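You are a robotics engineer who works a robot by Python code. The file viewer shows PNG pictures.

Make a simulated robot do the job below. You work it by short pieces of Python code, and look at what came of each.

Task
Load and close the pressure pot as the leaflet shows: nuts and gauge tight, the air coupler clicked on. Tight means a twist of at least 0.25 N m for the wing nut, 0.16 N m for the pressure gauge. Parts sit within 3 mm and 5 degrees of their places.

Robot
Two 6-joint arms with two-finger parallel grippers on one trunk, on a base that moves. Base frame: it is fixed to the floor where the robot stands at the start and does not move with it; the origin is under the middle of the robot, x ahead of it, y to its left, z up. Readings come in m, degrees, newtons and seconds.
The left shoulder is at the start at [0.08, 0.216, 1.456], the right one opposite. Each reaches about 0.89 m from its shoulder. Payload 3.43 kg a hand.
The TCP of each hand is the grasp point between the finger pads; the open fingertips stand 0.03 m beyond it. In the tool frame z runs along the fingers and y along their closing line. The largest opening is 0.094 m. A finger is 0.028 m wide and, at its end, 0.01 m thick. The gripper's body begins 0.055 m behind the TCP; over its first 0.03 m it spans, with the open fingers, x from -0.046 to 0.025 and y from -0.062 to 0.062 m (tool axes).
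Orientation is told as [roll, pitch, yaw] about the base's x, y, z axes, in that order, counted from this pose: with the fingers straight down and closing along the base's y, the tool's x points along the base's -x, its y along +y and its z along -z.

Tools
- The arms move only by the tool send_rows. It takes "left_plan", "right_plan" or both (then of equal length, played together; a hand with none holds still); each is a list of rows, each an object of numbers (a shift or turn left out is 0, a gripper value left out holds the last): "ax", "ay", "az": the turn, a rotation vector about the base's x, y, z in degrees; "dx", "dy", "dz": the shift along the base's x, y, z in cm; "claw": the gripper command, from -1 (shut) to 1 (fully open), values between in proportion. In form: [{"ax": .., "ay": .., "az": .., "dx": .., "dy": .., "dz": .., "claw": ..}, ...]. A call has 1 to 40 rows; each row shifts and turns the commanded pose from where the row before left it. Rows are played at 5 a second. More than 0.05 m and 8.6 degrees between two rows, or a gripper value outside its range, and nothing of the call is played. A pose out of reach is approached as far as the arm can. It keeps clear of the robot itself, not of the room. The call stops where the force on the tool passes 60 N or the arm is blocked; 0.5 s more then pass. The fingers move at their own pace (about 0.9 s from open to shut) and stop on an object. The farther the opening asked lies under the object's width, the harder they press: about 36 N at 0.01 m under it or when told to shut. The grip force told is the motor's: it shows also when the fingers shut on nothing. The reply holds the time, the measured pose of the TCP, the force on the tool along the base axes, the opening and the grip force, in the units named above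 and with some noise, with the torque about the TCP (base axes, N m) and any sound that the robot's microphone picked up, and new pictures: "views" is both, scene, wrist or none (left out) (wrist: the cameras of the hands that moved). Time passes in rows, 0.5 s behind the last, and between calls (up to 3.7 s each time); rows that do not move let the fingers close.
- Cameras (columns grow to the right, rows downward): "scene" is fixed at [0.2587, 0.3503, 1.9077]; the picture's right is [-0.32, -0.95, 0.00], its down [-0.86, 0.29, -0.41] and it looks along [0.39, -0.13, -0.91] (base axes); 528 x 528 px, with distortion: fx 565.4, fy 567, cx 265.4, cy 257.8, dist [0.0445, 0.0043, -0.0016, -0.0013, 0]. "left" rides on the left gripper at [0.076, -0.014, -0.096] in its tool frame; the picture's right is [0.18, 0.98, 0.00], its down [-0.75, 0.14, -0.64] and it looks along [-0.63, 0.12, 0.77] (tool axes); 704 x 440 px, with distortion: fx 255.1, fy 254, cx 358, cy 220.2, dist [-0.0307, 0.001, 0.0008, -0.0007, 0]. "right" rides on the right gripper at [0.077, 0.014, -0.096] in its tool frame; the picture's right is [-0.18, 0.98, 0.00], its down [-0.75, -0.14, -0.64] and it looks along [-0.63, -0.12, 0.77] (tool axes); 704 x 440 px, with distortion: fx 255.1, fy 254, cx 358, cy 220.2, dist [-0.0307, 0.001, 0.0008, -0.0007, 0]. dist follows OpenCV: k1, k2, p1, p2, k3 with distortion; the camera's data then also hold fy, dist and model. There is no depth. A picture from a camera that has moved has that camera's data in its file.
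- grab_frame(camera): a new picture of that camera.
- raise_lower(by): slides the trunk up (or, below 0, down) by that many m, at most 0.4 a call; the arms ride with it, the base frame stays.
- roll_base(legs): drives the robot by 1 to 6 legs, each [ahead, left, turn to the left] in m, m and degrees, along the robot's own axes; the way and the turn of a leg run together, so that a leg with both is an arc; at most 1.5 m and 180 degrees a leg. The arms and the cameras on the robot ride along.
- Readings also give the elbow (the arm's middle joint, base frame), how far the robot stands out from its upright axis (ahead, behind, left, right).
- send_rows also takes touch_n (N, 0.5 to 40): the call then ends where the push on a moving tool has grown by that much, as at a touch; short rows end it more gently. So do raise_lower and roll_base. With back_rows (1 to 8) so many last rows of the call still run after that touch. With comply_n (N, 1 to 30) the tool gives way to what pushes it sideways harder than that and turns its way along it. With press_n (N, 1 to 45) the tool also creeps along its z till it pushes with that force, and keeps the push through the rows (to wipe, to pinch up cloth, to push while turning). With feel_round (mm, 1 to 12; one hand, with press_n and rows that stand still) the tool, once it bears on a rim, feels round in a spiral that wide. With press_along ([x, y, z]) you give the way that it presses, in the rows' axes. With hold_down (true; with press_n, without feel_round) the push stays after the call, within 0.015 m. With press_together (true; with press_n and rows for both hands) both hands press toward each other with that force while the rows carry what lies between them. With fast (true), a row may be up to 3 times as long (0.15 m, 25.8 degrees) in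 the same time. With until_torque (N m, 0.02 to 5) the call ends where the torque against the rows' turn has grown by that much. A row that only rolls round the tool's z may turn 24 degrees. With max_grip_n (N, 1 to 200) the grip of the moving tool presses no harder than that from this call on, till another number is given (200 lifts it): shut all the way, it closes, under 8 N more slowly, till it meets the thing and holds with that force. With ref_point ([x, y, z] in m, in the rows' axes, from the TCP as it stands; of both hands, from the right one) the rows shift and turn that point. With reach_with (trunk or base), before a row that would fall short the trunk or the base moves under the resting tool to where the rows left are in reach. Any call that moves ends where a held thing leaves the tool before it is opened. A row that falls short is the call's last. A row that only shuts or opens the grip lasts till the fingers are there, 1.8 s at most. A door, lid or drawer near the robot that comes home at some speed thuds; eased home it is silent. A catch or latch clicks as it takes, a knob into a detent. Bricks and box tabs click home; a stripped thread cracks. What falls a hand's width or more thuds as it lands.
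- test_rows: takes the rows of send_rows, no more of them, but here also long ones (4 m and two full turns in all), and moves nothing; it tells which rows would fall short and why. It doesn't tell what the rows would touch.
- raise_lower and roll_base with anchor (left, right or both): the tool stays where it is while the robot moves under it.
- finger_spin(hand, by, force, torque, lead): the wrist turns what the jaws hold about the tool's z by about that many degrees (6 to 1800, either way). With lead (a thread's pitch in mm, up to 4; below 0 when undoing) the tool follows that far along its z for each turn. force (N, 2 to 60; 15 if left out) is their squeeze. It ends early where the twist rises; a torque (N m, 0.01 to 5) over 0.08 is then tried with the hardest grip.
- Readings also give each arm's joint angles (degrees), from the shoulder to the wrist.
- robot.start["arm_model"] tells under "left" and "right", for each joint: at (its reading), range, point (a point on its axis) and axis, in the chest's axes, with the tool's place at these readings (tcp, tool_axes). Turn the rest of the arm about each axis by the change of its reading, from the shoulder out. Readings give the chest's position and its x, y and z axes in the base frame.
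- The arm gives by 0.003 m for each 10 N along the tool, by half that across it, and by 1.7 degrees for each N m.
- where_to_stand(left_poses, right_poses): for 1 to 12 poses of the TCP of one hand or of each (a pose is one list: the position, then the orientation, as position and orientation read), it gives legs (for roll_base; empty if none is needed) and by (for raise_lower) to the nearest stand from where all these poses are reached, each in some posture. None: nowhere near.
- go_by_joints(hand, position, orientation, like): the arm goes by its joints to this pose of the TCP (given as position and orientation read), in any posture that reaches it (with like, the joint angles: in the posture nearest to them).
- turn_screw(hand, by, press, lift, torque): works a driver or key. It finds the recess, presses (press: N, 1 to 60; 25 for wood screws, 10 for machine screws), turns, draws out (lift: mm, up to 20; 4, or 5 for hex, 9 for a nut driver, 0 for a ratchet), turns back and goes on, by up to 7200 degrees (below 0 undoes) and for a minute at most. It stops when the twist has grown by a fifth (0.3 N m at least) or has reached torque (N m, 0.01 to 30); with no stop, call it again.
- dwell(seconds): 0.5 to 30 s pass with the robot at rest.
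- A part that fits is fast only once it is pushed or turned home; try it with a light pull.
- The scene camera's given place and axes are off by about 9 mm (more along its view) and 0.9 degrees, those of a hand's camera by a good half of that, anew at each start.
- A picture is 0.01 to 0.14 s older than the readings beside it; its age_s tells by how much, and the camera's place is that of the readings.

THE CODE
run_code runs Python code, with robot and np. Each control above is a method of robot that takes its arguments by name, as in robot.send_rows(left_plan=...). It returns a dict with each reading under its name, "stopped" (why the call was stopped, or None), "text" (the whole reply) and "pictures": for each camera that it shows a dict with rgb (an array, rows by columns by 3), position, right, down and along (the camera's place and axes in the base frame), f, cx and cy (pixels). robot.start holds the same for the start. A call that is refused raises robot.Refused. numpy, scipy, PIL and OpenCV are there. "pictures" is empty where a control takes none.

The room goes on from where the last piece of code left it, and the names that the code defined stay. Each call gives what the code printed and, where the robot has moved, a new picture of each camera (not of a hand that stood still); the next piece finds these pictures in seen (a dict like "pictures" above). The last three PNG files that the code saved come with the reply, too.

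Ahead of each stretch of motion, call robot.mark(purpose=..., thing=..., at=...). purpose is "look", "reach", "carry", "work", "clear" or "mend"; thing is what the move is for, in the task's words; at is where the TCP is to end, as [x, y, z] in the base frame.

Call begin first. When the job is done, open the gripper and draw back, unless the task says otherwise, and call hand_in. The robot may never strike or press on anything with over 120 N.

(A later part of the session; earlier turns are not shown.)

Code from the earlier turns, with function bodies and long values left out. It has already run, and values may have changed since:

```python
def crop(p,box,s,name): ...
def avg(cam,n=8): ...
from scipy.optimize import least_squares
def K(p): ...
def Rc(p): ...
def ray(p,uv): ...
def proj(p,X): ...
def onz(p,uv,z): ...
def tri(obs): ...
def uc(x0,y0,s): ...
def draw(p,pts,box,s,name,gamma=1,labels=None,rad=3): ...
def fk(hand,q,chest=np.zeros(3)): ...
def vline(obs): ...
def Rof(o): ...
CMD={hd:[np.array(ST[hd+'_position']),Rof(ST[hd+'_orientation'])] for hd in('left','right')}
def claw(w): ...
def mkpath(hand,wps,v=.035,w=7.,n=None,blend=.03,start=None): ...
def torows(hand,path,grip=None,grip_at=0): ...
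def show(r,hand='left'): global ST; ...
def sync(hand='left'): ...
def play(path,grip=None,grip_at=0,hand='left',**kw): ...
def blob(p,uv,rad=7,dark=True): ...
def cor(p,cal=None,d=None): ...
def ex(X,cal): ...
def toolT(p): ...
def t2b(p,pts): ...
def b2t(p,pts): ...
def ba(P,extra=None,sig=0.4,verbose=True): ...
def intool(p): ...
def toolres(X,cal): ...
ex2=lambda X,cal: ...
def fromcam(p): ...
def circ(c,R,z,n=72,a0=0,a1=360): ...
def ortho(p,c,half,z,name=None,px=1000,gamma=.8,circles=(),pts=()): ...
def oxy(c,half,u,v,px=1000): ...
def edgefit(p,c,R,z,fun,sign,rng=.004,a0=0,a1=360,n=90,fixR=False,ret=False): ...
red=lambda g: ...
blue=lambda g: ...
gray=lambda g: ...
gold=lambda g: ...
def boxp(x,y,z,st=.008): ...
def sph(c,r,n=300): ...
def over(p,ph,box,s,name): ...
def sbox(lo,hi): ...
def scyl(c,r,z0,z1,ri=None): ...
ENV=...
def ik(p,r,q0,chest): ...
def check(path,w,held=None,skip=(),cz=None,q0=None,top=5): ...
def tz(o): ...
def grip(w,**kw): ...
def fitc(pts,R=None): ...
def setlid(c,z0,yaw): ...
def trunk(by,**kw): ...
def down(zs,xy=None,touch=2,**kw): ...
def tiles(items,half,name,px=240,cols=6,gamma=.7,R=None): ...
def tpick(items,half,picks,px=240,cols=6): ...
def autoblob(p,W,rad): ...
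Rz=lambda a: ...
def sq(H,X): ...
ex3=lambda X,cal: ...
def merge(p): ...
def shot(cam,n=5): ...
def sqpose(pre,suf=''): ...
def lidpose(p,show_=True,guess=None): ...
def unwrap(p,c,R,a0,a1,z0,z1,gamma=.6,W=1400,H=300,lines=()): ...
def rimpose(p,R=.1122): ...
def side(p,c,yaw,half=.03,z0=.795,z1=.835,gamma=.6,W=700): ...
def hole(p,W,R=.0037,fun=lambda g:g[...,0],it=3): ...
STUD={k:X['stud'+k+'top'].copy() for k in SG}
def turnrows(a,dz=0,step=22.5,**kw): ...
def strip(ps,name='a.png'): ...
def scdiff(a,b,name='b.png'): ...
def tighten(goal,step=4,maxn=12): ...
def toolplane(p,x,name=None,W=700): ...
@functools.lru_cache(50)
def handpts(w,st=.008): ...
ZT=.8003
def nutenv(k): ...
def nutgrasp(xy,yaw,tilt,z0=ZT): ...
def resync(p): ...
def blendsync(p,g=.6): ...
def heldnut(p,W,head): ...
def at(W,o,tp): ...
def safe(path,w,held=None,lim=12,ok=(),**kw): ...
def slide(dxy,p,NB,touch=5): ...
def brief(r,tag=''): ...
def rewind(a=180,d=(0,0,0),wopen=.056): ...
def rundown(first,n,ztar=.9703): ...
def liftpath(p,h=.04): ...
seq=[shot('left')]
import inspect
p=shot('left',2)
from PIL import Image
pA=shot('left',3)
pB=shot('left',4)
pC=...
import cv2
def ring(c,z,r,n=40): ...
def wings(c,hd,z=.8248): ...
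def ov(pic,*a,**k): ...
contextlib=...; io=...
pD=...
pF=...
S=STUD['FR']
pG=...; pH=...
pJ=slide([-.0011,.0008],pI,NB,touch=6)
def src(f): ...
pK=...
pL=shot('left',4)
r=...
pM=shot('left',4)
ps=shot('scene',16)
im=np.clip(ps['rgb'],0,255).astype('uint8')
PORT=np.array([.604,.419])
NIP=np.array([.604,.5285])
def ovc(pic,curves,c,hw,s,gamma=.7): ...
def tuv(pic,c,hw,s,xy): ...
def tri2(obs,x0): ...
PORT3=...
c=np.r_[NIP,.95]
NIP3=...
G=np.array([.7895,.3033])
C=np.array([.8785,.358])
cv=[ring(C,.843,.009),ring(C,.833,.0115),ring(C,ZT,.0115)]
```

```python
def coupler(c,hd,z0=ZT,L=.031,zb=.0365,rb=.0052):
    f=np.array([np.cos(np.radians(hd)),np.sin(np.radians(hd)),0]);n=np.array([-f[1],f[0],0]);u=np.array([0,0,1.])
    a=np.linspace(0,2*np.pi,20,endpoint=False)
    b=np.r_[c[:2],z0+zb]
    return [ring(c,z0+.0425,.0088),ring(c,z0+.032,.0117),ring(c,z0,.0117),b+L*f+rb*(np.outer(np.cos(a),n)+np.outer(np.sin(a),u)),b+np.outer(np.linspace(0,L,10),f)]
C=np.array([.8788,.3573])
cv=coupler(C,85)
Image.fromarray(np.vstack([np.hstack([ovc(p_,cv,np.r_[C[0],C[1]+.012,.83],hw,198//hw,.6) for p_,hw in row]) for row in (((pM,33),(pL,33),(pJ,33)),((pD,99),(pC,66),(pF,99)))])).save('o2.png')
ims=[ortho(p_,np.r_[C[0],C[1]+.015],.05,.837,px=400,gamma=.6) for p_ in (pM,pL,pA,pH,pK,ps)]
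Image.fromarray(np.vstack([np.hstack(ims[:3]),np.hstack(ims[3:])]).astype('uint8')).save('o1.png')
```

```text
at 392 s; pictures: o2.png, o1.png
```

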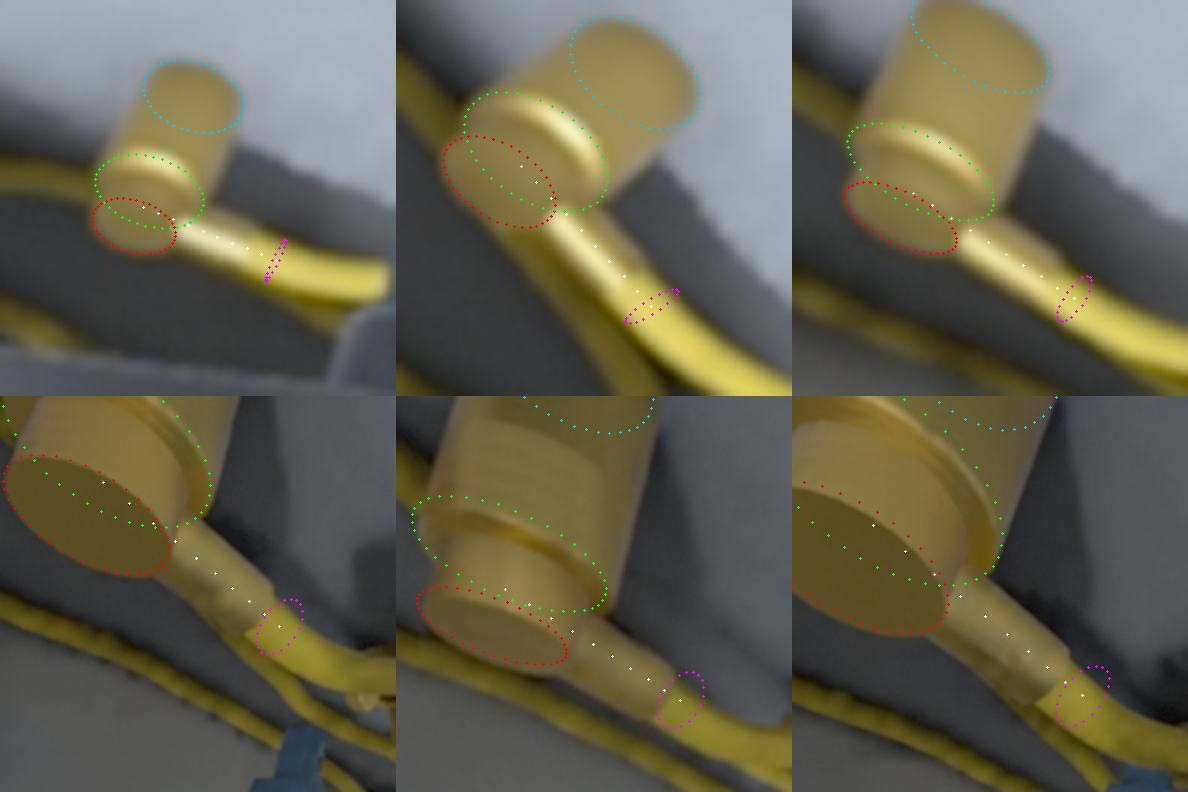

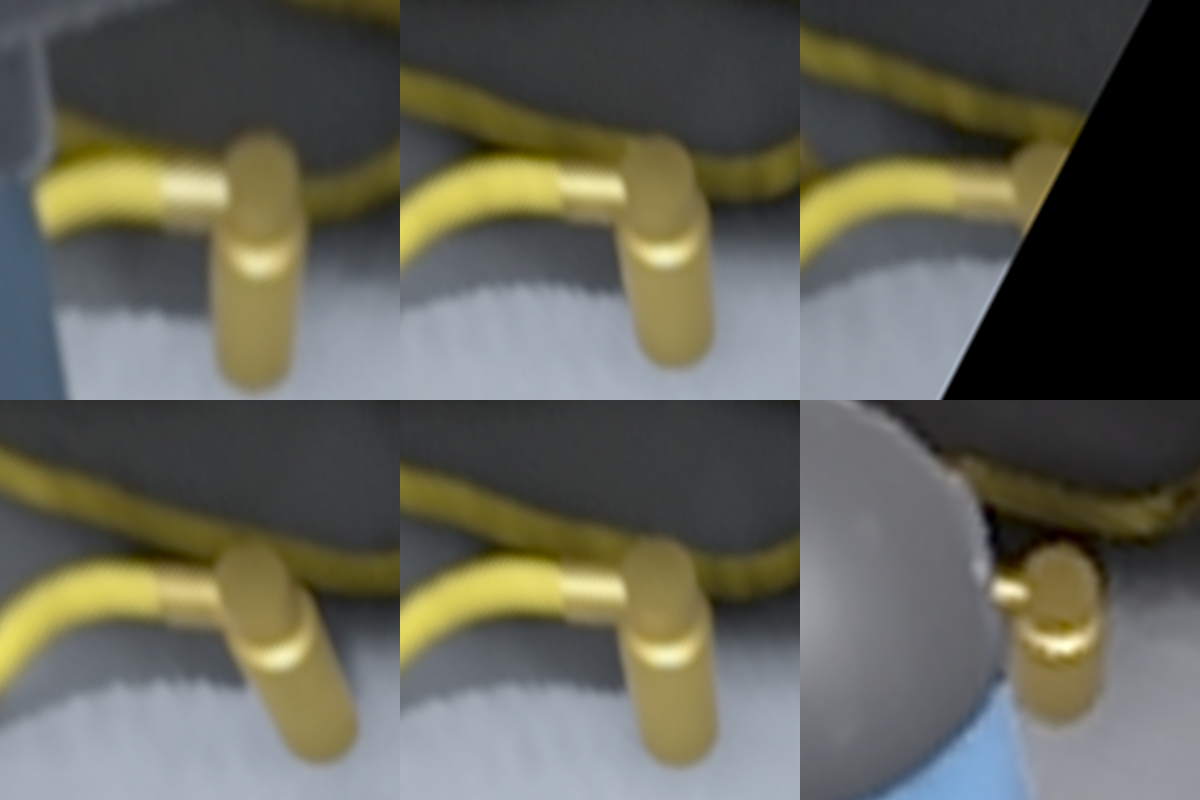

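```python
HD=87.5
def scaps(a,b,r):
    a=np.array(a,float);b=np.array(b,float)
    def f(P):
        t=np.clip((P-a)@(b-a)/((b-a)@(b-a)),0,1)
        return np.linalg.norm(P-a-np.outer(t,b-a),axis=1)-r
    return f
fb=np.array([np.cos(np.radians(HD)),np.sin(np.radians(HD)),0])
ENV['coupler']=scyl(C,.012,ZT,.843)
ENV['barb']=scaps(np.r_[C,.8375]+.012*fb,np.r_[C,.8375]+.03*fb,.0055)
ENV['gauge']=scyl(G,.0205,ZT,.8545)
ENV['port']=scyl(PORT3,.011,.935,.951); ENV['nip']=scyl(NIP3,.006,.935,.961)
def cgrasp(yaw,tilt,zt=.818,ahead=.003):
    o=[0,-tilt,yaw]; f=np.array([np.cos(np.radians(yaw)),np.sin(np.radians(yaw)),0])
    return np.r_[C,zt]+ahead*f-tz(o)*.03,o
def q(path,w,**k):
    b=io.StringIO()
    with contextlib.redirect_stdout(b): check(path,w,**k)
    L=b.getvalue().split('\n'); return L[0].split(';')[1]+L[0].split(';')[2].split('max')[0][6:]+L[1]
for cz in (1.45,1.40,1.36):
  for yaw in (45,55,65,80):
    for tilt in (30,35,40):
      g,o=cgrasp(yaw,tilt)
      print(cz,yaw,tilt,q([(g,Rof(o))],.024,skip=('table','coupler','hose'),cz=cz,top=4))
```

```text
1.45 45 30  ik err 10.1 [ -2.  46.   0.  12. -33. -40.  68.]     finger-barb -2@0, forearm-shelf 11@0, ball-shelf 23@0, cam-gauge 28@0
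1.45 45 35  ik err 8.3 [ -3.  45.   0.  12. -41. -39.  76.]     finger-barb -1@0, rail-gauge 24@0, cam-gauge 25@0, forearm-shelf 25@0
1.45 45 40  ik err 8.1 [ -4.  43.   0.  12. -50. -38.  85.]     finger-barb -1@0, rail-gauge 16@0, finger-gauge 24@0, cam-gauge 25@0
1.45 55 30  ik err 20.2 [ -2.  46.   0.  12. -35. -44.  79.]     finger-barb 1@0, forearm-shelf 5@0, ball-shelf 23@0, rail-gauge 28@0
1.45 55 35  ik err 20.0 [ -4.  45.   0.  12. -42. -44.  86.]     finger-barb 1@0, forearm-shelf 17@0, rail-gauge 21@0, finger-gauge 29@0
1.45 55 40  ik err 21.2 [ -5.  44.   0.  12. -50. -43.  92.]     finger-barb 1@0, rail-gauge 13@0, finger-gauge 23@0, body-gauge 27@0
1.45 65 30  ik err 31.2 [ -3.  47.   0.  12. -35. -48.  88.]     forearm-shelf -2@0, finger-barb 3@0, forearm-leaflet 22@0, ball-shelf 23@0
1.45 65 35  ik err 32.5 [ -5.  46.   0.  12. -41. -48.  93.]     finger-barb 3@0, forearm-shelf 9@0, rail-gauge 19@0, finger-gauge 32@0
1.45 65 40  ik err 35.2 [ -6.  45.   0.  12. -48. -48.  99.]     finger-barb 3@0, rail-gauge 13@0, forearm-shelf 21@0, finger-gauge 27@0
1.45 80 30  ik err 48.3 [ -4.  48.   0.  12. -34. -53. 100.]     forearm-shelf -12@0, finger-barb 6@0, forearm-leaflet 11@0, ball-shelf 23@0
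1.45 80 35  ik err 52.0 [ -5.  47.   0.  12. -39. -54. 104.]     forearm-shelf -4@0, finger-barb 6@0, forearm-leaflet 19@0, rail-gauge 21@0
1.45 80 40  ik err 56.7 [ -6.  46.   0.  12. -44. -55. 108.]     forearm-shelf 5@0, finger-barb 6@0, rail-gauge 16@0, forearm-leaflet 29@0
1.4 45 30  ik err 0.0 [ -2.  37.   0.  39. -26. -57.  57.]     finger-barb -2@0, forearm-shelf 19@0, ball-shelf 23@0, cam-gauge 28@0
1.4 45 35  ik err 0.0 [ -3.  35.   0.  41. -31. -55.  62.]     finger-barb -1@0, rail-gauge 24@0, cam-gauge 25@0, finger-gauge 31@0
1.4 45 40  ik err 0.0 [ -4.  33.   0.  42. -38. -53.  67.]     finger-barb -1@0, rail-gauge 16@0, finger-gauge 24@0, cam-gauge 25@0
1.4 55 30  ik err 0.0 [ -3.  44.   0.  26. -30. -57.  72.]     finger-barb 1@0, forearm-shelf 10@0, ball-shelf 23@0, rail-gauge 28@0
1.4 55 35  ik err 0.0 [ -5.  42.   0.  28. -37. -56.  77.]     finger-barb 1@0, rail-gauge 21@0, forearm-shelf 23@0, finger-gauge 29@0
1.4 55 40  ik err 0.0 [ -6.  41.   0.  27. -44. -55.  83.]     finger-barb 1@0, rail-gauge 13@0, finger-gauge 23@0, body-gauge 27@0
1.4 65 30  ik err 7.9 [ -4.  51.   0.  12. -34. -55.  86.]     forearm-shelf -3@0, finger-barb 3@0, forearm-leaflet 21@0, ball-shelf 23@0
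1.4 65 35  ik err 8.8 [ -5.  50.   0.  12. -40. -55.  91.]     finger-barb 3@0, forearm-shelf 9@0, rail-gauge 19@0, finger-gauge 32@0
1.4 65 40  ik err 11.0 [ -7.  49.   0.  12. -46. -55.  97.]     finger-barb 3@0, rail-gauge 13@0, forearm-shelf 22@0, finger-gauge 27@0
1.4 80 30  ik err 26.3 [ -4.  52.   0.  12. -33. -60.  98.]     forearm-shelf -12@0, finger-barb 6@0, forearm-leaflet 12@0, ball-shelf 23@0
1.4 80 35  ik err 29.7 [ -6.  51.   0.  12. -38. -61. 102.]     forearm-shelf -3@0, finger-barb 6@0, forearm-leaflet 21@0, rail-gauge 21@0
1.4 80 40  ik err 34.0 [ -7.  50.   0.  12. -43. -61. 106.]     finger-barb 6@0, forearm-shelf 8@0, rail-gauge 16@0, forearm-leaflet 31@0
1.36 45 30  ik err 0.0 [ -2.  34.   0.  52. -23. -66.  53.]     finger-barb -2@0, forearm-shelf 22@0, ball-shelf 23@0, cam-gauge 28@0
1.36 45 35  ik err 0.0 [ -3.  32.   0.  54. -28. -64.  56.]     finger-barb -1@0, rail-gauge 24@0, cam-gauge 25@0, finger-gauge 31@0
1.36 45 40  ik err 0.0 [ -4.  30.   0.  55. -34. -61.  60.]     finger-barb -1@0, rail-gauge 16@0, finger-gauge 24@0, cam-gauge 25@0
1.36 55 30  ik err 0.0 [ -3.  38.   0.  44. -27. -68.  65.]     finger-barb 1@0, forearm-shelf 19@0, ball-shelf 23@0, rail-gauge 28@0
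1.36 55 35  ik err 0.0 [ -5.  37.   0.  46. -33. -66.  69.]     finger-barb 1@0, rail-gauge 21@0, finger-gauge 29@0, forearm-shelf 31@0
1.36 55 40  ik err 0.0 [ -6.  35.   0.  45. -39. -64.  73.]     finger-barb 1@0, rail-gauge 13@0, finger-gauge 23@0, body-gauge 27@0
1.36 65 30  ik err 0.0 [ -4.  44.   0.  33. -30. -69.  78.]     finger-barb 3@0, forearm-shelf 11@0, ball-shelf 23@0, rail-gauge 26@0
1.36 65 35  ik err 0.0 [ -6.  44.   0.  32. -36. -67.  82.]     finger-barb 3@0, rail-gauge 19@0, forearm-shelf 22@0, finger-gauge 32@0
1.36 65 40  ik err 0.0 [ -7.  43.   0.  30. -42. -66.  87.]     finger-barb 3@0, rail-gauge 13@0, finger-gauge 27@0, body-gauge 27@0
1.36 80 30  ik err 10.8 [ -4.  55.   0.  12. -32. -66.  97.]     forearm-shelf -10@0, finger-barb 6@0, forearm-leaflet 13@0, ball-shelf 23@0
1.36 80 35  ik err 13.8 [ -6.  54.   0.  12. -38. -66. 101.]     forearm-shelf 0@0, finger-barb 6@0, rail-gauge 21@0, forearm-leaflet 23@0
1.36 80 40  ik err 17.8 [ -7.  53.   0.  12. -43. -66. 104.]     finger-barb 6@0, forearm-shelf 11@0, rail-gauge 16@0, body-gauge 32@0
at 392 s; pictures: none, as the robot has not moved
```

```python
ims=[ortho(p_,G,.025,.8543,px=400,gamma=1.5) for p_ in (pM,pL,pK)]
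Image.fromarray(np.hstack(ims).astype('uint8')).save('o1.png')
oG=[0,-20,0]
gG=np.r_[G,.838]+[.003,0,0]-tz(oG)*.03
robot.mark(purpose="clear",thing="wing nut",at=[S[0],S[1],1.01])
p1=liftpath(pM)
p2=mkpath('left',[([.725,.335,1.0],[0,-12,6]),(gG+[-.004,0,.06],oG),(gG+[0,0,.03],oG)],start=p1[-1],v=.03)
check(p2,.06,top=8);check([(gG,Rof(oG))],.06,top=8)
r=play(p1,grip=.032)
robot.mark(purpose="reach",thing="pressure gauge",at=list(gG))
p2=mkpath('left',[([.725,.335,1.0],[0,-12,6]),(gG+[-.004,0,.06],oG),(gG+[0,0,.03],oG)],v=.03)
if not r['stopped'] and safe(p2,.06,lim=12,ok=('finger-gauge',)):
    r=play(p2,grip=.06)
    pN=shot('left',4)
    cv=[ring(G,.8543,.0203),ring(G,.836,.0203),ring(G,.82,.015),ring(G,ZT,.015)]
    Image.fromarray(ovc(pN,cv,np.r_[G,.835],70,6)).save('o2.png')
    print(b2t(pN,np.r_[G,.838+.03]))
```

```text
9 rows; ik err 0.0; q min [   1.   15.    0.   74.   -0. -113.   -1.] max [ 14.  17.   0.  99.   0. -71.   3.]
    finger-nutFR 10@2, finger-gauge 14@8, body-shelf 18@5, finger-studFR 22@1, flange-shelf 26@6, ball-shelf 35@8, forearm-shelf 36@8, finger-lid 37@2
1 rows; ik err 0.0; q min [  1.  18.   0.  67.   0. -65.  -1.] max [  1.  18.   0.  67.   0. -65.  -1.]
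    finger-gauge 10@0, finger-table 33@0, ball-shelf 39@0, forearm-shelf 40@0, body-nutFR 44@0, flange-shelf 53@0, rail-nutFR 55@0, body-lid 59@0
t: 393.9 | left_position: [0.6734, 0.407, 1.009] | left_orientation: [-0.3, -0.2, 16.5] | left_ft_force: [1.2, -1.0, 1.2] | left_wrist_torque: [0.0, 0.03, -0.03] | left_grip_width: 0.0318 | left_finger_force: 0.0 | left_joint angles: [14.9, 15.7, 0.0, 99.0, 0.3, -114.5, 1.7] | left joints allow a turn about the tool's z of: [170.0, -170.0] | chest position: [0.1707, 0.078, 1.454]  
   off cmd mm [-0.4117  1.8257 -0.8176] deg [ 0.03 -0.12 -1.03]
9 rows; ik err 0.0; q min [   1.   14.    0.   74.   -0. -113.   -1.] max [ 14.  17.   0.  99.   0. -71.   3.]
    finger-nutFR 10@2, finger-gauge 14@8, body-shelf 18@5, finger-studFR 22@1, flange-shelf 26@6, ball-shelf 35@8, forearm-shelf 36@8, finger-lid 37@2
NOT PLAYED [('finger-nutFR', '10')] every row is in reach
at 394 s; pictures: scene, left, o1.png
```

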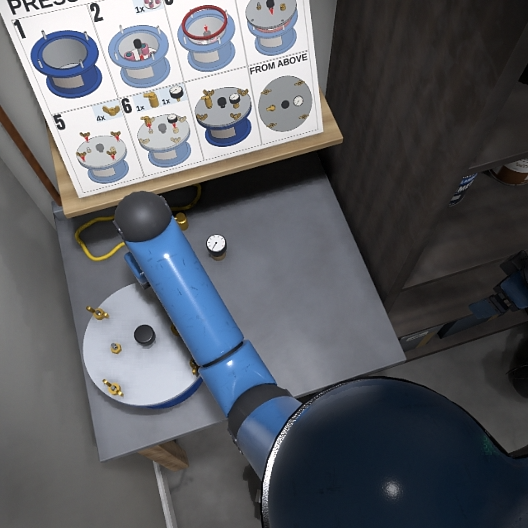

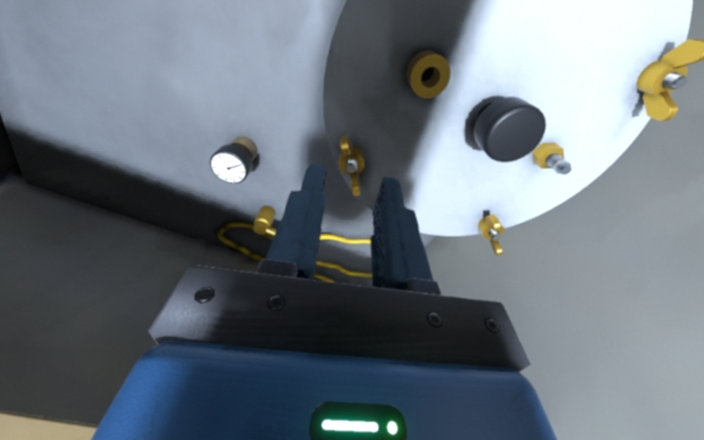

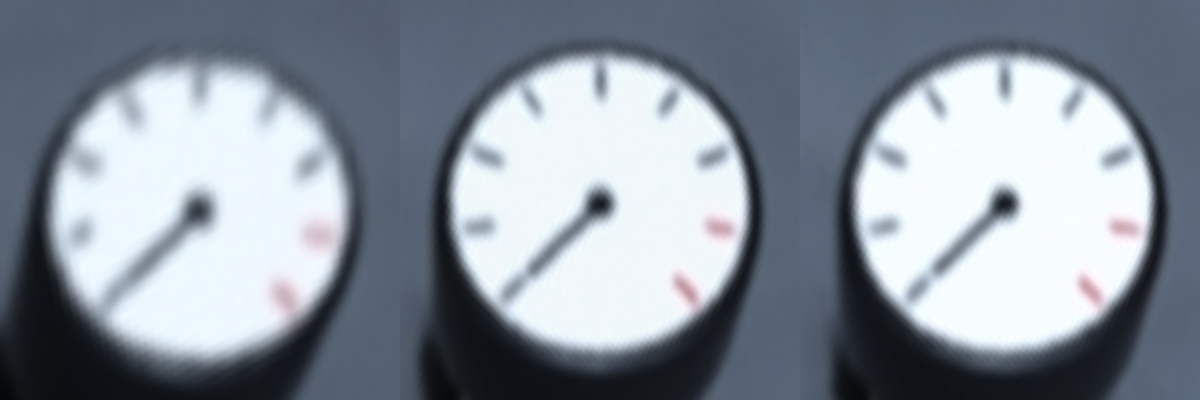

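```python
pO=shot('left',4)
p2=mkpath('left',[([.715,.325,1.012],[0,-15,6]),(gG+[-.008,0,.062],oG),(gG+[0,0,.03],oG)],v=.03)
if safe(p2,.06,lim=12,ok=('finger-gauge',)):
    r=play(p2,grip=.06)
    pN=shot('left',4)
    cv=[ring(G,.8543,.0203),ring(G,.836,.0203),ring(G,.82,.015),ring(G,ZT,.015)]
    Image.fromarray(ovc(pN,cv,np.r_[G,.835],70,6)).save('o2.png')
    print(b2t(pN,np.r_[G,.838+.03]))
```

```text
pose by picture [0.6748 0.4056 1.0098] [-0.21 -0.2  16.46]
10 rows; ik err 0.0; q min [   1.   12.    0.   74.   -0. -113.   -1.] max [ 14.  17.   0. 103.   0. -71.   3.]
    finger-gauge 14@9, finger-nutFR 19@2, body-shelf 23@6, finger-studFR 26@1, flange-shelf 30@7, ball-shelf 35@9, forearm-shelf 36@9, finger-lid 45@1
t: 396.3 | left_position: [0.7822, 0.3032, 0.8959] | left_orientation: [0.3, -19.9, -0.6] | left_ft_force: [0.9, -0.7, 0.1] | left_wrist_torque: [0.0, -0.02, -0.01] | left_grip_width: 0.0603 | left_finger_force: 0.1 | left_joint angles: [1.2, 17.6, 0.0, 73.6, 0.4, -71.3, -1.8] | left joints allow a turn about the tool's z of: [170.0, -170.0] | chest position: [0.171, 0.0781, 1.454]  
   off cmd mm [-0.0394 -0.1    -0.2908] deg [ 0.28  0.1  -0.5 ]
   pose by picture [0.7819 0.3032 0.895 ] [  0.3  -19.77  -0.64]
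[0.0023 0.     0.0284]
at 396 s; pictures: scene, left, o2.png
```

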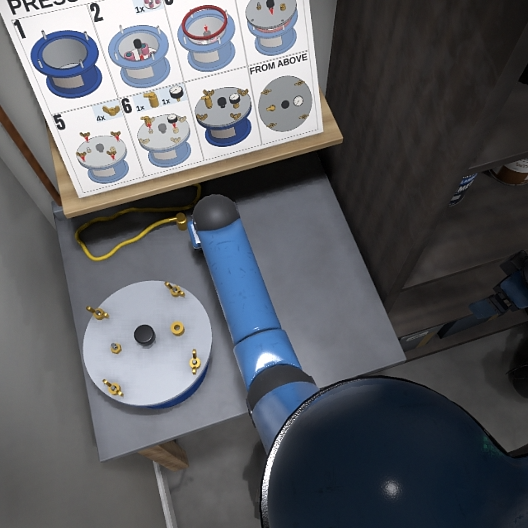

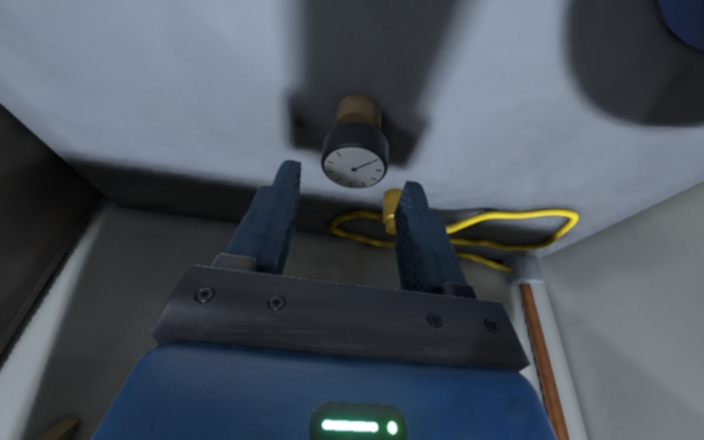

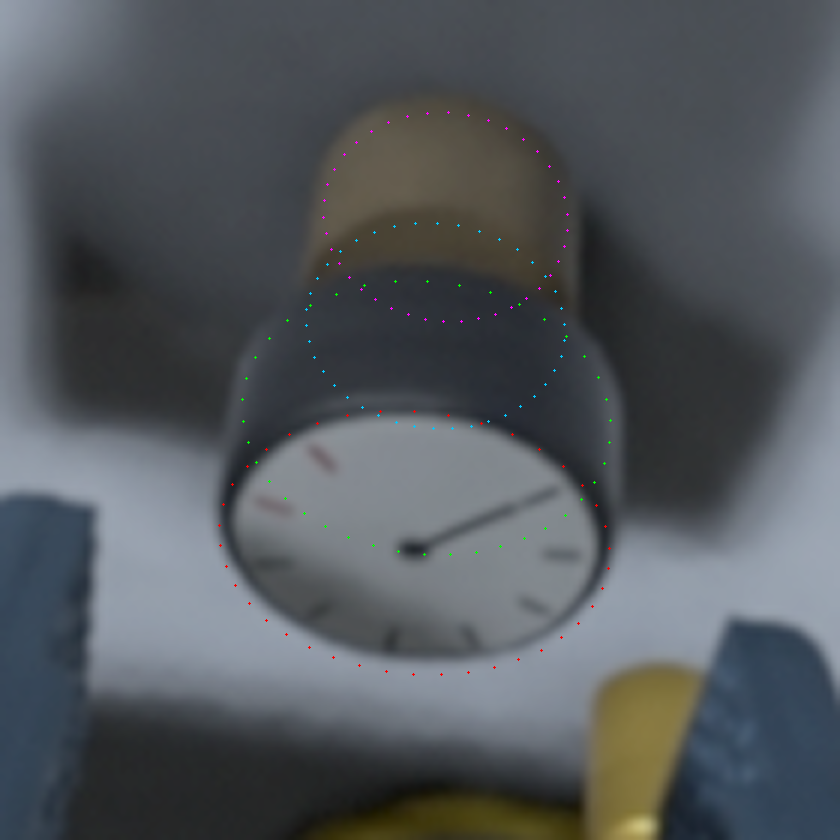

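```python
G=np.array([.7887,.3033])
blendsync(pN,.7)
gG=np.r_[G,.8375]+[.003,0,0]-tz(oG)*.03
p3=mkpath('left',[(gG,oG)],v=.011)
r=play(p3)
if not r['stopped'] and np.linalg.norm(r['left_ft_force'])<3:
    r=grip(0,max_grip_n=25)
    pP=shot('left',4)
    cv=[ring(G,.8543,.0203),ring(G,.836,.021),ring(G,.82,.0155),ring(G,ZT,.0155),np.r_[G,.8543]]
    Image.fromarray(ovc(pP,cv,np.r_[G,.835],70,6)).save('o2.png')
```

```text
t: 397.5 | left_position: [0.7829, 0.3042, 0.8654] | left_orientation: [0.3, -19.9, -0.6] | left_ft_force: [0.0, 0.1, 1.1] | left_wrist_torque: [0.04, -0.02, -0.01] | left_grip_width: 0.0603 | left_finger_force: 0.0 | left_joint angles: [1.2, 18.4, 0.0, 66.9, 0.4, -65.5, -1.9] | left joints allow a turn about the tool's z of: [170.0, -170.0] | chest position: [0.1709, 0.078, 1.454]  
   off cmd mm [ 1.4606  0.9    -0.2908] deg [ 0.28  0.1  -0.5 ]
t: 398.9 | left_position: [0.782, 0.3029, 0.8642] | left_orientation: [0.1, -20.1, -0.6] | left_ft_force: [-0.6, -0.5, 0.6] | left_mean force: [-0.07, 0.02, -0.09] | left_wrist_torque: [0.0, 0.01, 0.03] | left_grip_width: 0.0405 | left_finger_force: 22.9 | left_joint angles: [1.2, 18.1, 0.0, 67.2, 0.6, -65.2, -1.9] | left joints allow a turn about the tool's z of: [170.0, -170.0] | chest position: [0.1709, 0.078, 1.454]  
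   pose by picture [0.7807 0.3024 0.8636] [  0.07 -20.15  -0.64]
at 399 s; pictures: scene, left, o2.png
```

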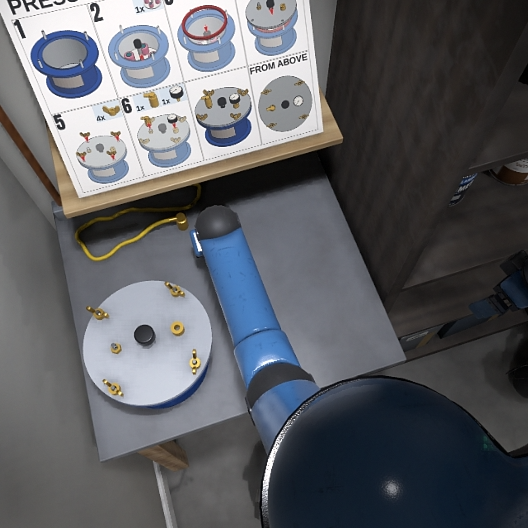

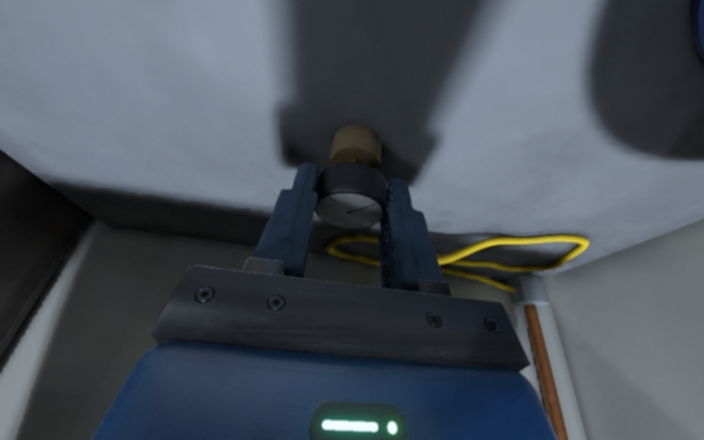

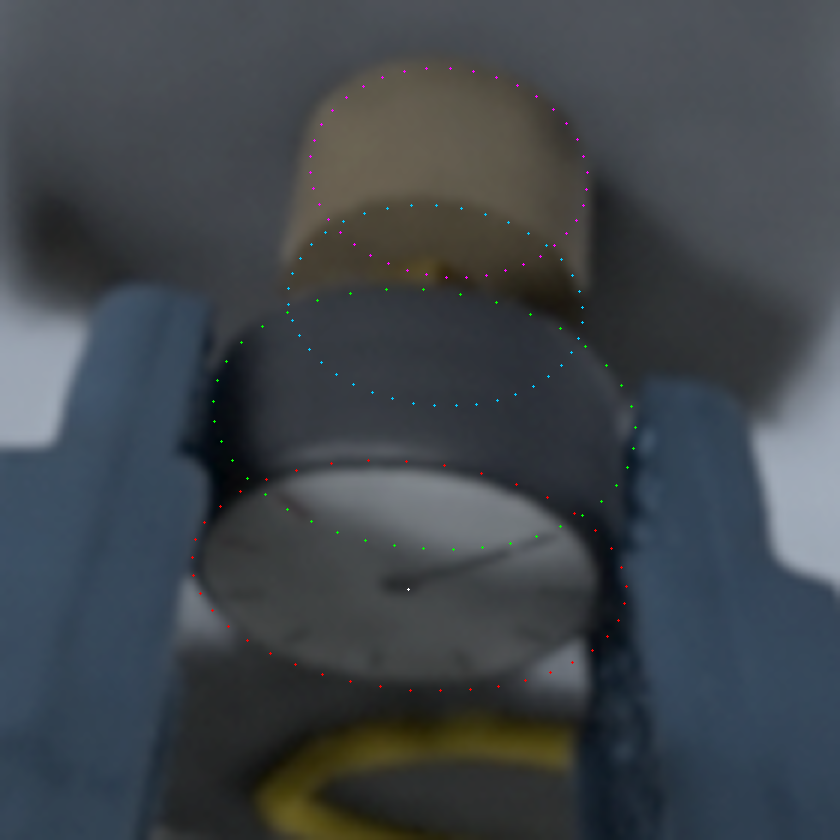

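```python
Gt=np.r_[G[0]-.0003,G[1]-.0007,.8543]
GT=b2t(pP,Gt); GB=b2t(pP,Gt-[0,0,.0343]); print(GT,GB)   # dial centre, hex bottom (holder top level)
hg=np.array([b2t(pP,x) for x in np.vstack([ring(Gt,.854,.021,12),ring(Gt,.836,.021,12),ring(Gt,.802,.005,6)])])
oGh=pP['ori'].copy()
robot.mark(purpose="carry",thing="pressure gauge",at=list(at(PORT3,oG,GB)))
resync(pP)
print(q([(CMD['left'][0]+[0,0,.05],CMD['left'][1])],.0405,cz=1.504))
r=trunk(.05)
pQ=shot('left',4)
W=t2b(pQ,GT)[0]; print(W)
cv=[ring(W,W[2],.0203),ring(W,W[2]-.018,.021),ring(W,W[2]-.0343,.005,16),ring(W,W[2]-.046,.005,16),ring(G,.82,.0155)]
Image.fromarray(ovc(pQ,cv,W-[0,0,.04],80,6)).save('o2.png')
prr=shot('right',6)
u,v=np.ravel(proj(cor(prr),(W-[0,0,.02])[None]));print(u,v)
```

```text
[-0.0033 -0.      0.0115] [ 0.0085 -0.      0.0437]
 ik err 0.0 [  1.  18.   0.  67.   1. -65.  -2.]     finger-gauge 27@0, flange-shelf 27@0, ball-shelf 37@0, forearm-shelf 37@0, body-shelf 47@0
t: 400.1 | left_position: [0.7822, 0.3036, 0.9155] | left_orientation: [0.1, -20.1, -0.6] | left_ft_force: [0.5, -0.1, -0.4] | left_wrist_torque: [-0.01, -0.01, 0.01] | left_grip_width: 0.0405 | left_finger_force: 22.9 | left_joint angles: [1.3, 18.1, 0.0, 67.2, 0.6, -65.2, -2.0] | chest position: [0.1706, 0.0784, 1.5038]  
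   trunk moved 0.05 [-0.835, 0.005]
   pose by picture [0.7826 0.3034 0.9147] [  0.12 -20.1   -0.61]
[0.7895 0.3034 0.9055]
   pose by picture [ 0.4791 -0.1354  1.0262] [  0.09 -11.97  20.03]
540.6454233492038 273.3855267163184
at 400 s; pictures: scene, right, left, o2.png
```

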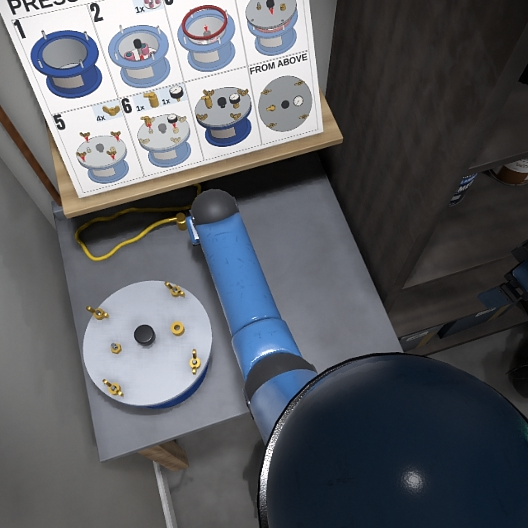

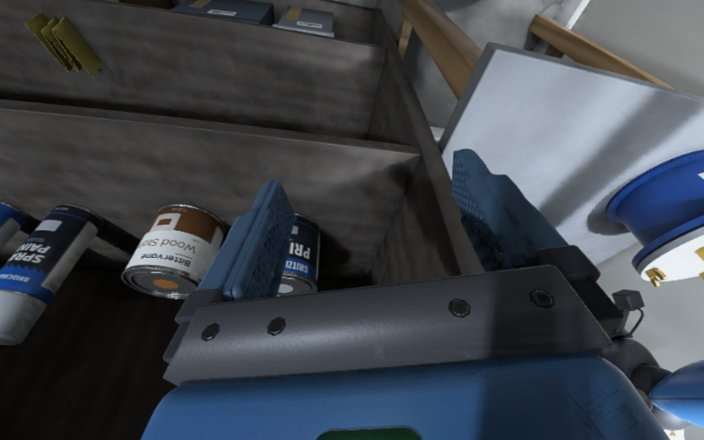

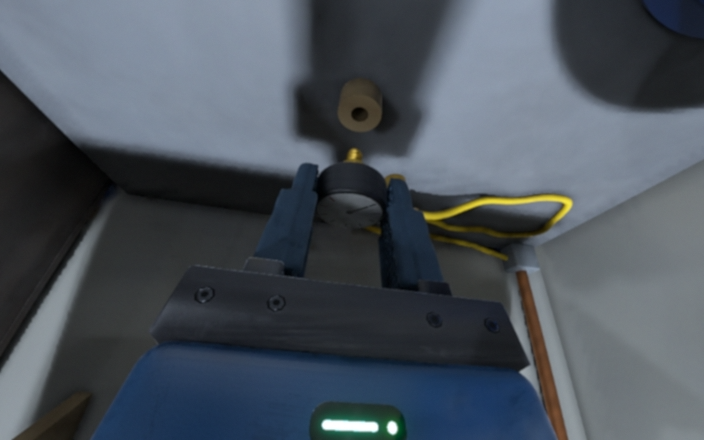

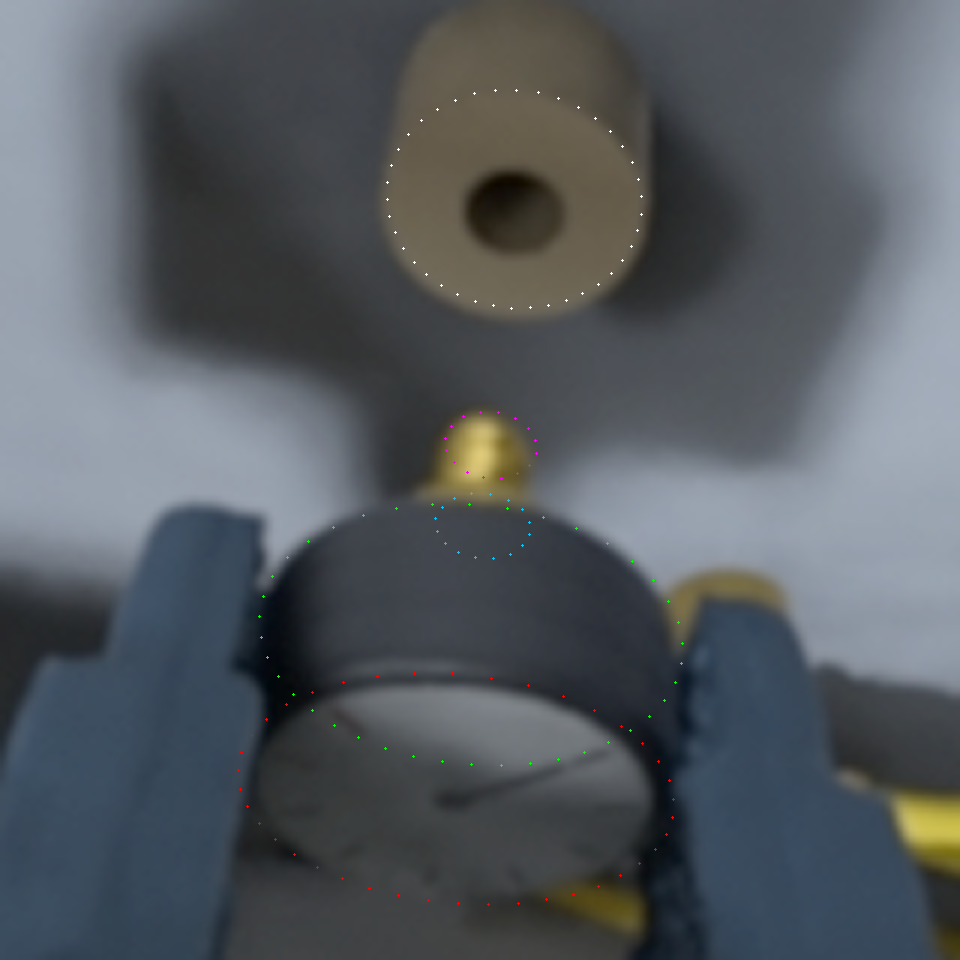

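```python
GS=b2t(pP,Gt-[0,0,.048])+[0,-.0006,0]
ENV['gauge']=scyl(G,.017,ZT,.8205)
blendsync(pQ,.5)
oP=[0.1,-20.15,7]
p4=mkpath('left',[([.735,.315,1.0],[0.1,-20.15,2]),([.66,.36,1.035],[0.1,-20.15,5]),(at(PORT3+[0,0,.02],oP,GS),oP),(at(PORT3+[0,0,.012],oP,GS),oP)],v=.03)
if safe(p4,.0405,held=hg,lim=14,ok=('held-port',)):
    r=play(p4)
    pR=shot('left',5)
    W=t2b(pR,GS)[0]; print(W,W-PORT3)
    cv=[ring(PORT3,PORT3[2],.011),ring(PORT3,PORT3[2],.0052,20),ring(W,W[2]+.002,.0048,16),ring(PORT3,.935,.011)]
    Image.fromarray(ovc(pR,cv,W,50,9)).save('o2.png')
```

```text
12 rows; ik err 0.0; q min [  1.  -8.   0.  71.   0. -92. -15.] max [ 23.  17.   0. 118.   5. -67.  -1.]
    held-port 7@11, held-nutFR 14@8, finger-lidknob 20@11, body-shelf 24@1, held-lid 24@11, held-lidknob 27@11, flange-shelf 27@0, finger-nutFR 30@5
t: 403.0 | left_position: [0.5969, 0.4184, 1.0207] | left_orientation: [0.3, -19.9, 7.2] | left_ft_force: [0.4, -0.5, -0.2] | left_wrist_torque: [-0.05, 0.02, 0.01] | left_grip_width: 0.0405 | left_finger_force: 23.0 | left_joint angles: [22.5, -7.5, 0.0, 117.6, 4.9, -90.8, -14.3] | left joints allow a turn about the tool's z of: [150.0, -180.0] | chest position: [0.1704, 0.0784, 1.5038]  
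   off cmd mm [1.1392 0.5043 0.2872] deg [0.16 0.27 0.27]
   pose by picture [0.5967 0.4174 1.0206] [  0.27 -19.92   7.17]
[0.6036 0.4183 0.963 ] [0.0008 0.0001 0.0122]
at 403 s; pictures: scene, left, o2.png
```

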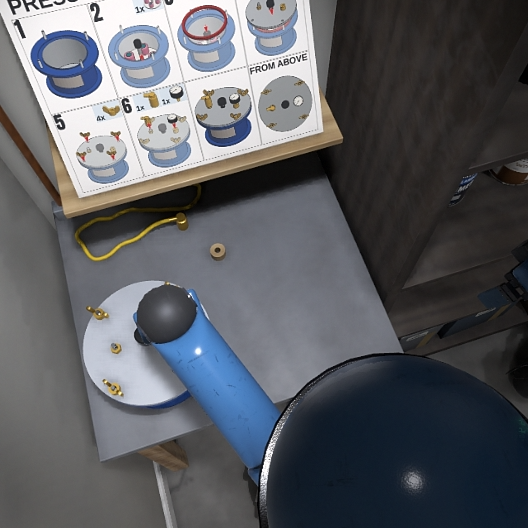

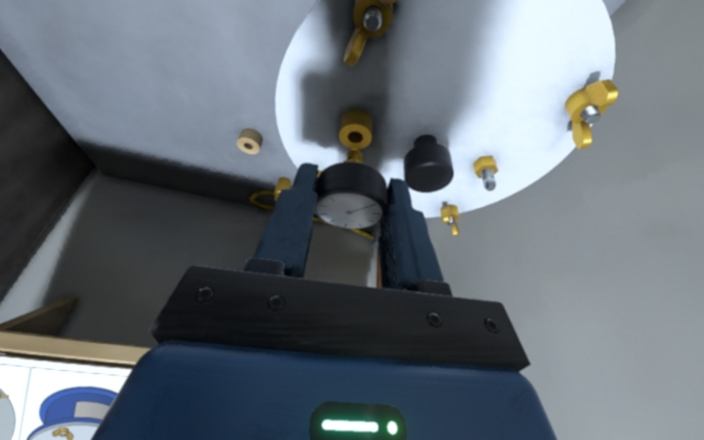

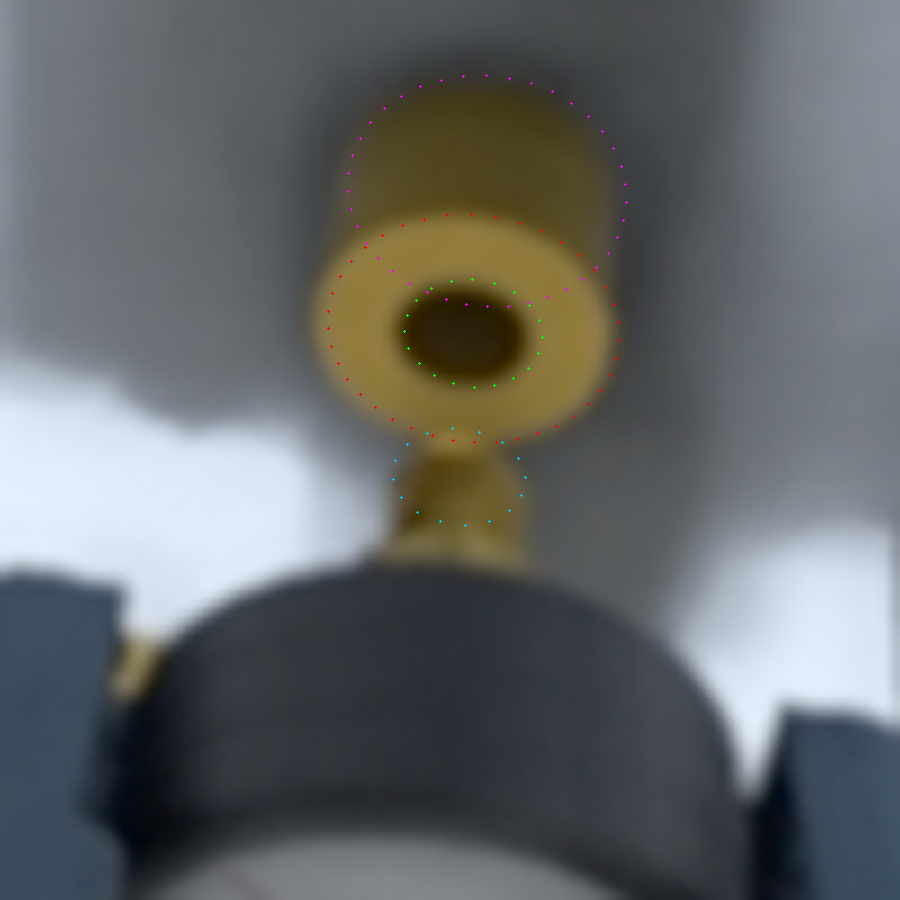

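```python
c=CMD['left'][0].copy(); zb=W[2]
zs=[c[2]+z-zb for z in (.959,.9555,.953,.9515,.95,.9485,.947,.945,.943,.9415,.94,.9385,.937,.9355)]
r,pS=down(zs,c[:2]+[-.0006,-.0009],touch=4)
pS=shot('left',4)
W=t2b(pS,GS)[0]; print(W,W-PORT3)
Wt=t2b(pS,GT)[0]
cv=[ring(PORT3,PORT3[2],.011),ring(PORT3,PORT3[2],.0052,20),ring(Wt,Wt[2],.0203),ring(PORT3,.935,.011),ring(Wt,Wt[2]-.0183,.021)]
Image.fromarray(ovc(pS,cv,W+[0,0,.02],60,8)).save('o2.png')
```

```text
t: 405.8 | left_position: [0.5947, 0.4181, 1.0005] | left_orientation: [0.3, -19.9, 7.2] | left_ft_force: [-0.8, -0.2, -2.6] | left_wrist_torque: [0.01, 0.0, -0.01] | left_grip_width: 0.0405 | left_finger_force: 23.0 | left_joint angles: [22.3, -8.4, 0.0, 114.7, 4.8, -86.9, -14.5] | left joints allow a turn about the tool's z of: [150.0, -180.0] | chest position: [0.1702, 0.0785, 1.5038] | stopped in row 12 (left hand): the force on the tool changed by as much as was asked; the commanded pose now lies on the row's line, as far along as the tool got | STOPPED stopped in row 12 (left hand): the force on the tool changed by as much as was asked; the commanded pose now lies on the row's line, as far along as the tool got
   pose by picture [0.5954 0.4174 1.0007] [  0.32 -19.98   7.25]
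   pose by picture [0.5954 0.4174 1.0007] [  0.32 -19.98   7.25]
[0.6019 0.4183 0.943 ] [-0.0009  0.0001 -0.0078]
at 406 s; pictures: scene, left, o2.png
```

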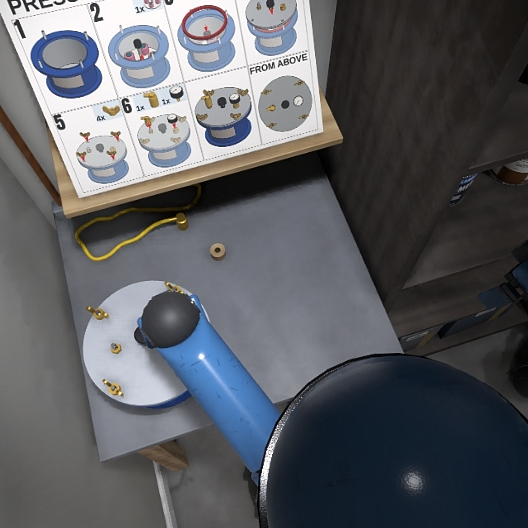

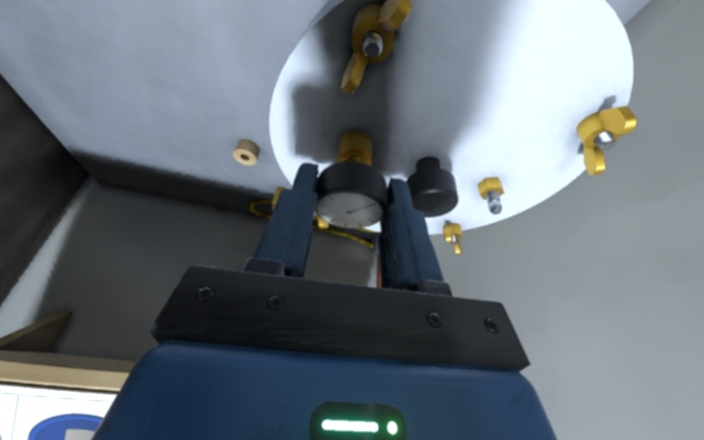

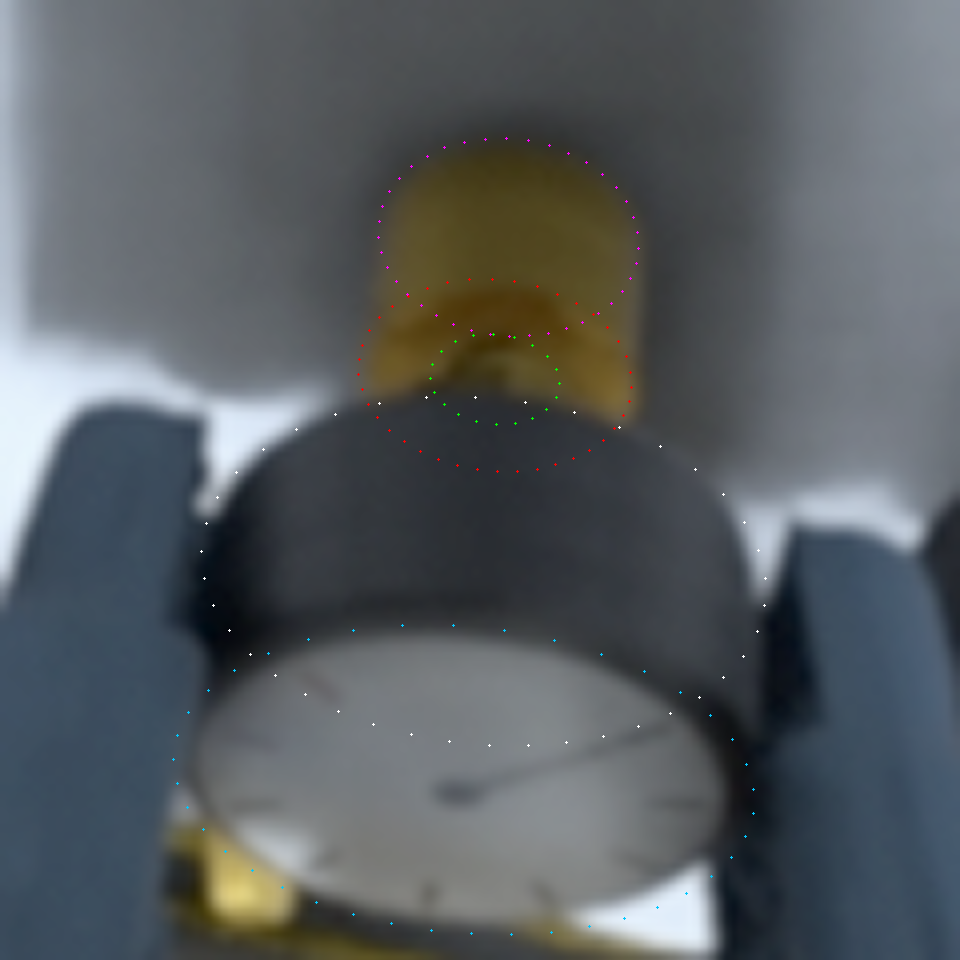

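```python
PG=np.array([.6028,.4182])
pth=[(np.r_[PG,1.0045],Rof([0,0,y])) for y in range(160,-141,-10)]
check(pth,.05,top=8)
resync(pS)
c0,r0=CMD['left']
tipW=c0+r0.apply([0,0,-.03]); tipE=np.r_[PG,.9755]; print(tipW)
pts=[(c0,r0),(c0,r0)]
for t in (.15,.45,.78,1):
    oo=[0,-20*(1-t),7+16*t]
    pts.append((tipW*(1-t)+tipE*t+[0,0,.001*np.sin(np.pi*t)]-tz(oo)*.03,Rof(oo)))
check(pts,.05)
rows=torows('left',pts) if 'hand' in inspect.signature(torows).parameters and list(inspect.signature(torows).parameters)[0]=='hand' else None
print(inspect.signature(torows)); print(rows)
print(robot.test_rows(left_plan=rows+turnrows(137)+turnrows(-300))['text'])
```

```text
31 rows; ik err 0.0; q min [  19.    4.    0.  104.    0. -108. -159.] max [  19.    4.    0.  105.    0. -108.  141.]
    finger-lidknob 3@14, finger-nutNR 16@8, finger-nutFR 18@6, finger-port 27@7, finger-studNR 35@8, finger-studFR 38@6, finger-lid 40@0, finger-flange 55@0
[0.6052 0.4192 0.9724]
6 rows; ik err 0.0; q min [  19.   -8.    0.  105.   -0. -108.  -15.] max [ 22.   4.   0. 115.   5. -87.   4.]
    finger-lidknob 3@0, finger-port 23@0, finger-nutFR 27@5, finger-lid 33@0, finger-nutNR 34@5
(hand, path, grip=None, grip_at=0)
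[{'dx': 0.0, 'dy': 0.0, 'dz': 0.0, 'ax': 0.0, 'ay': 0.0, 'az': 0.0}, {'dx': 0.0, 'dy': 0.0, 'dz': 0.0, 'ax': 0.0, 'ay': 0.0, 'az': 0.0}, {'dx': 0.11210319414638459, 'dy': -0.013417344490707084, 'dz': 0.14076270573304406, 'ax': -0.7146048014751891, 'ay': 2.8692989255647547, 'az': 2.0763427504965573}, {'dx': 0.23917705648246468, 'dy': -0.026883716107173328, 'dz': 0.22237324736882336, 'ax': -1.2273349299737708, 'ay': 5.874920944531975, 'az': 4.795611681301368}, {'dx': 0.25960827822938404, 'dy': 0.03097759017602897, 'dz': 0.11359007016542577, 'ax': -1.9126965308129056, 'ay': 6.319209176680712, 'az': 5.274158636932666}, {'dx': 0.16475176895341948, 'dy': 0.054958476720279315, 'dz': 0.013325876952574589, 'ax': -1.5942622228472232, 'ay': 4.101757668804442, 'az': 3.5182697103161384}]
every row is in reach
at 406 s; pictures: scene
```

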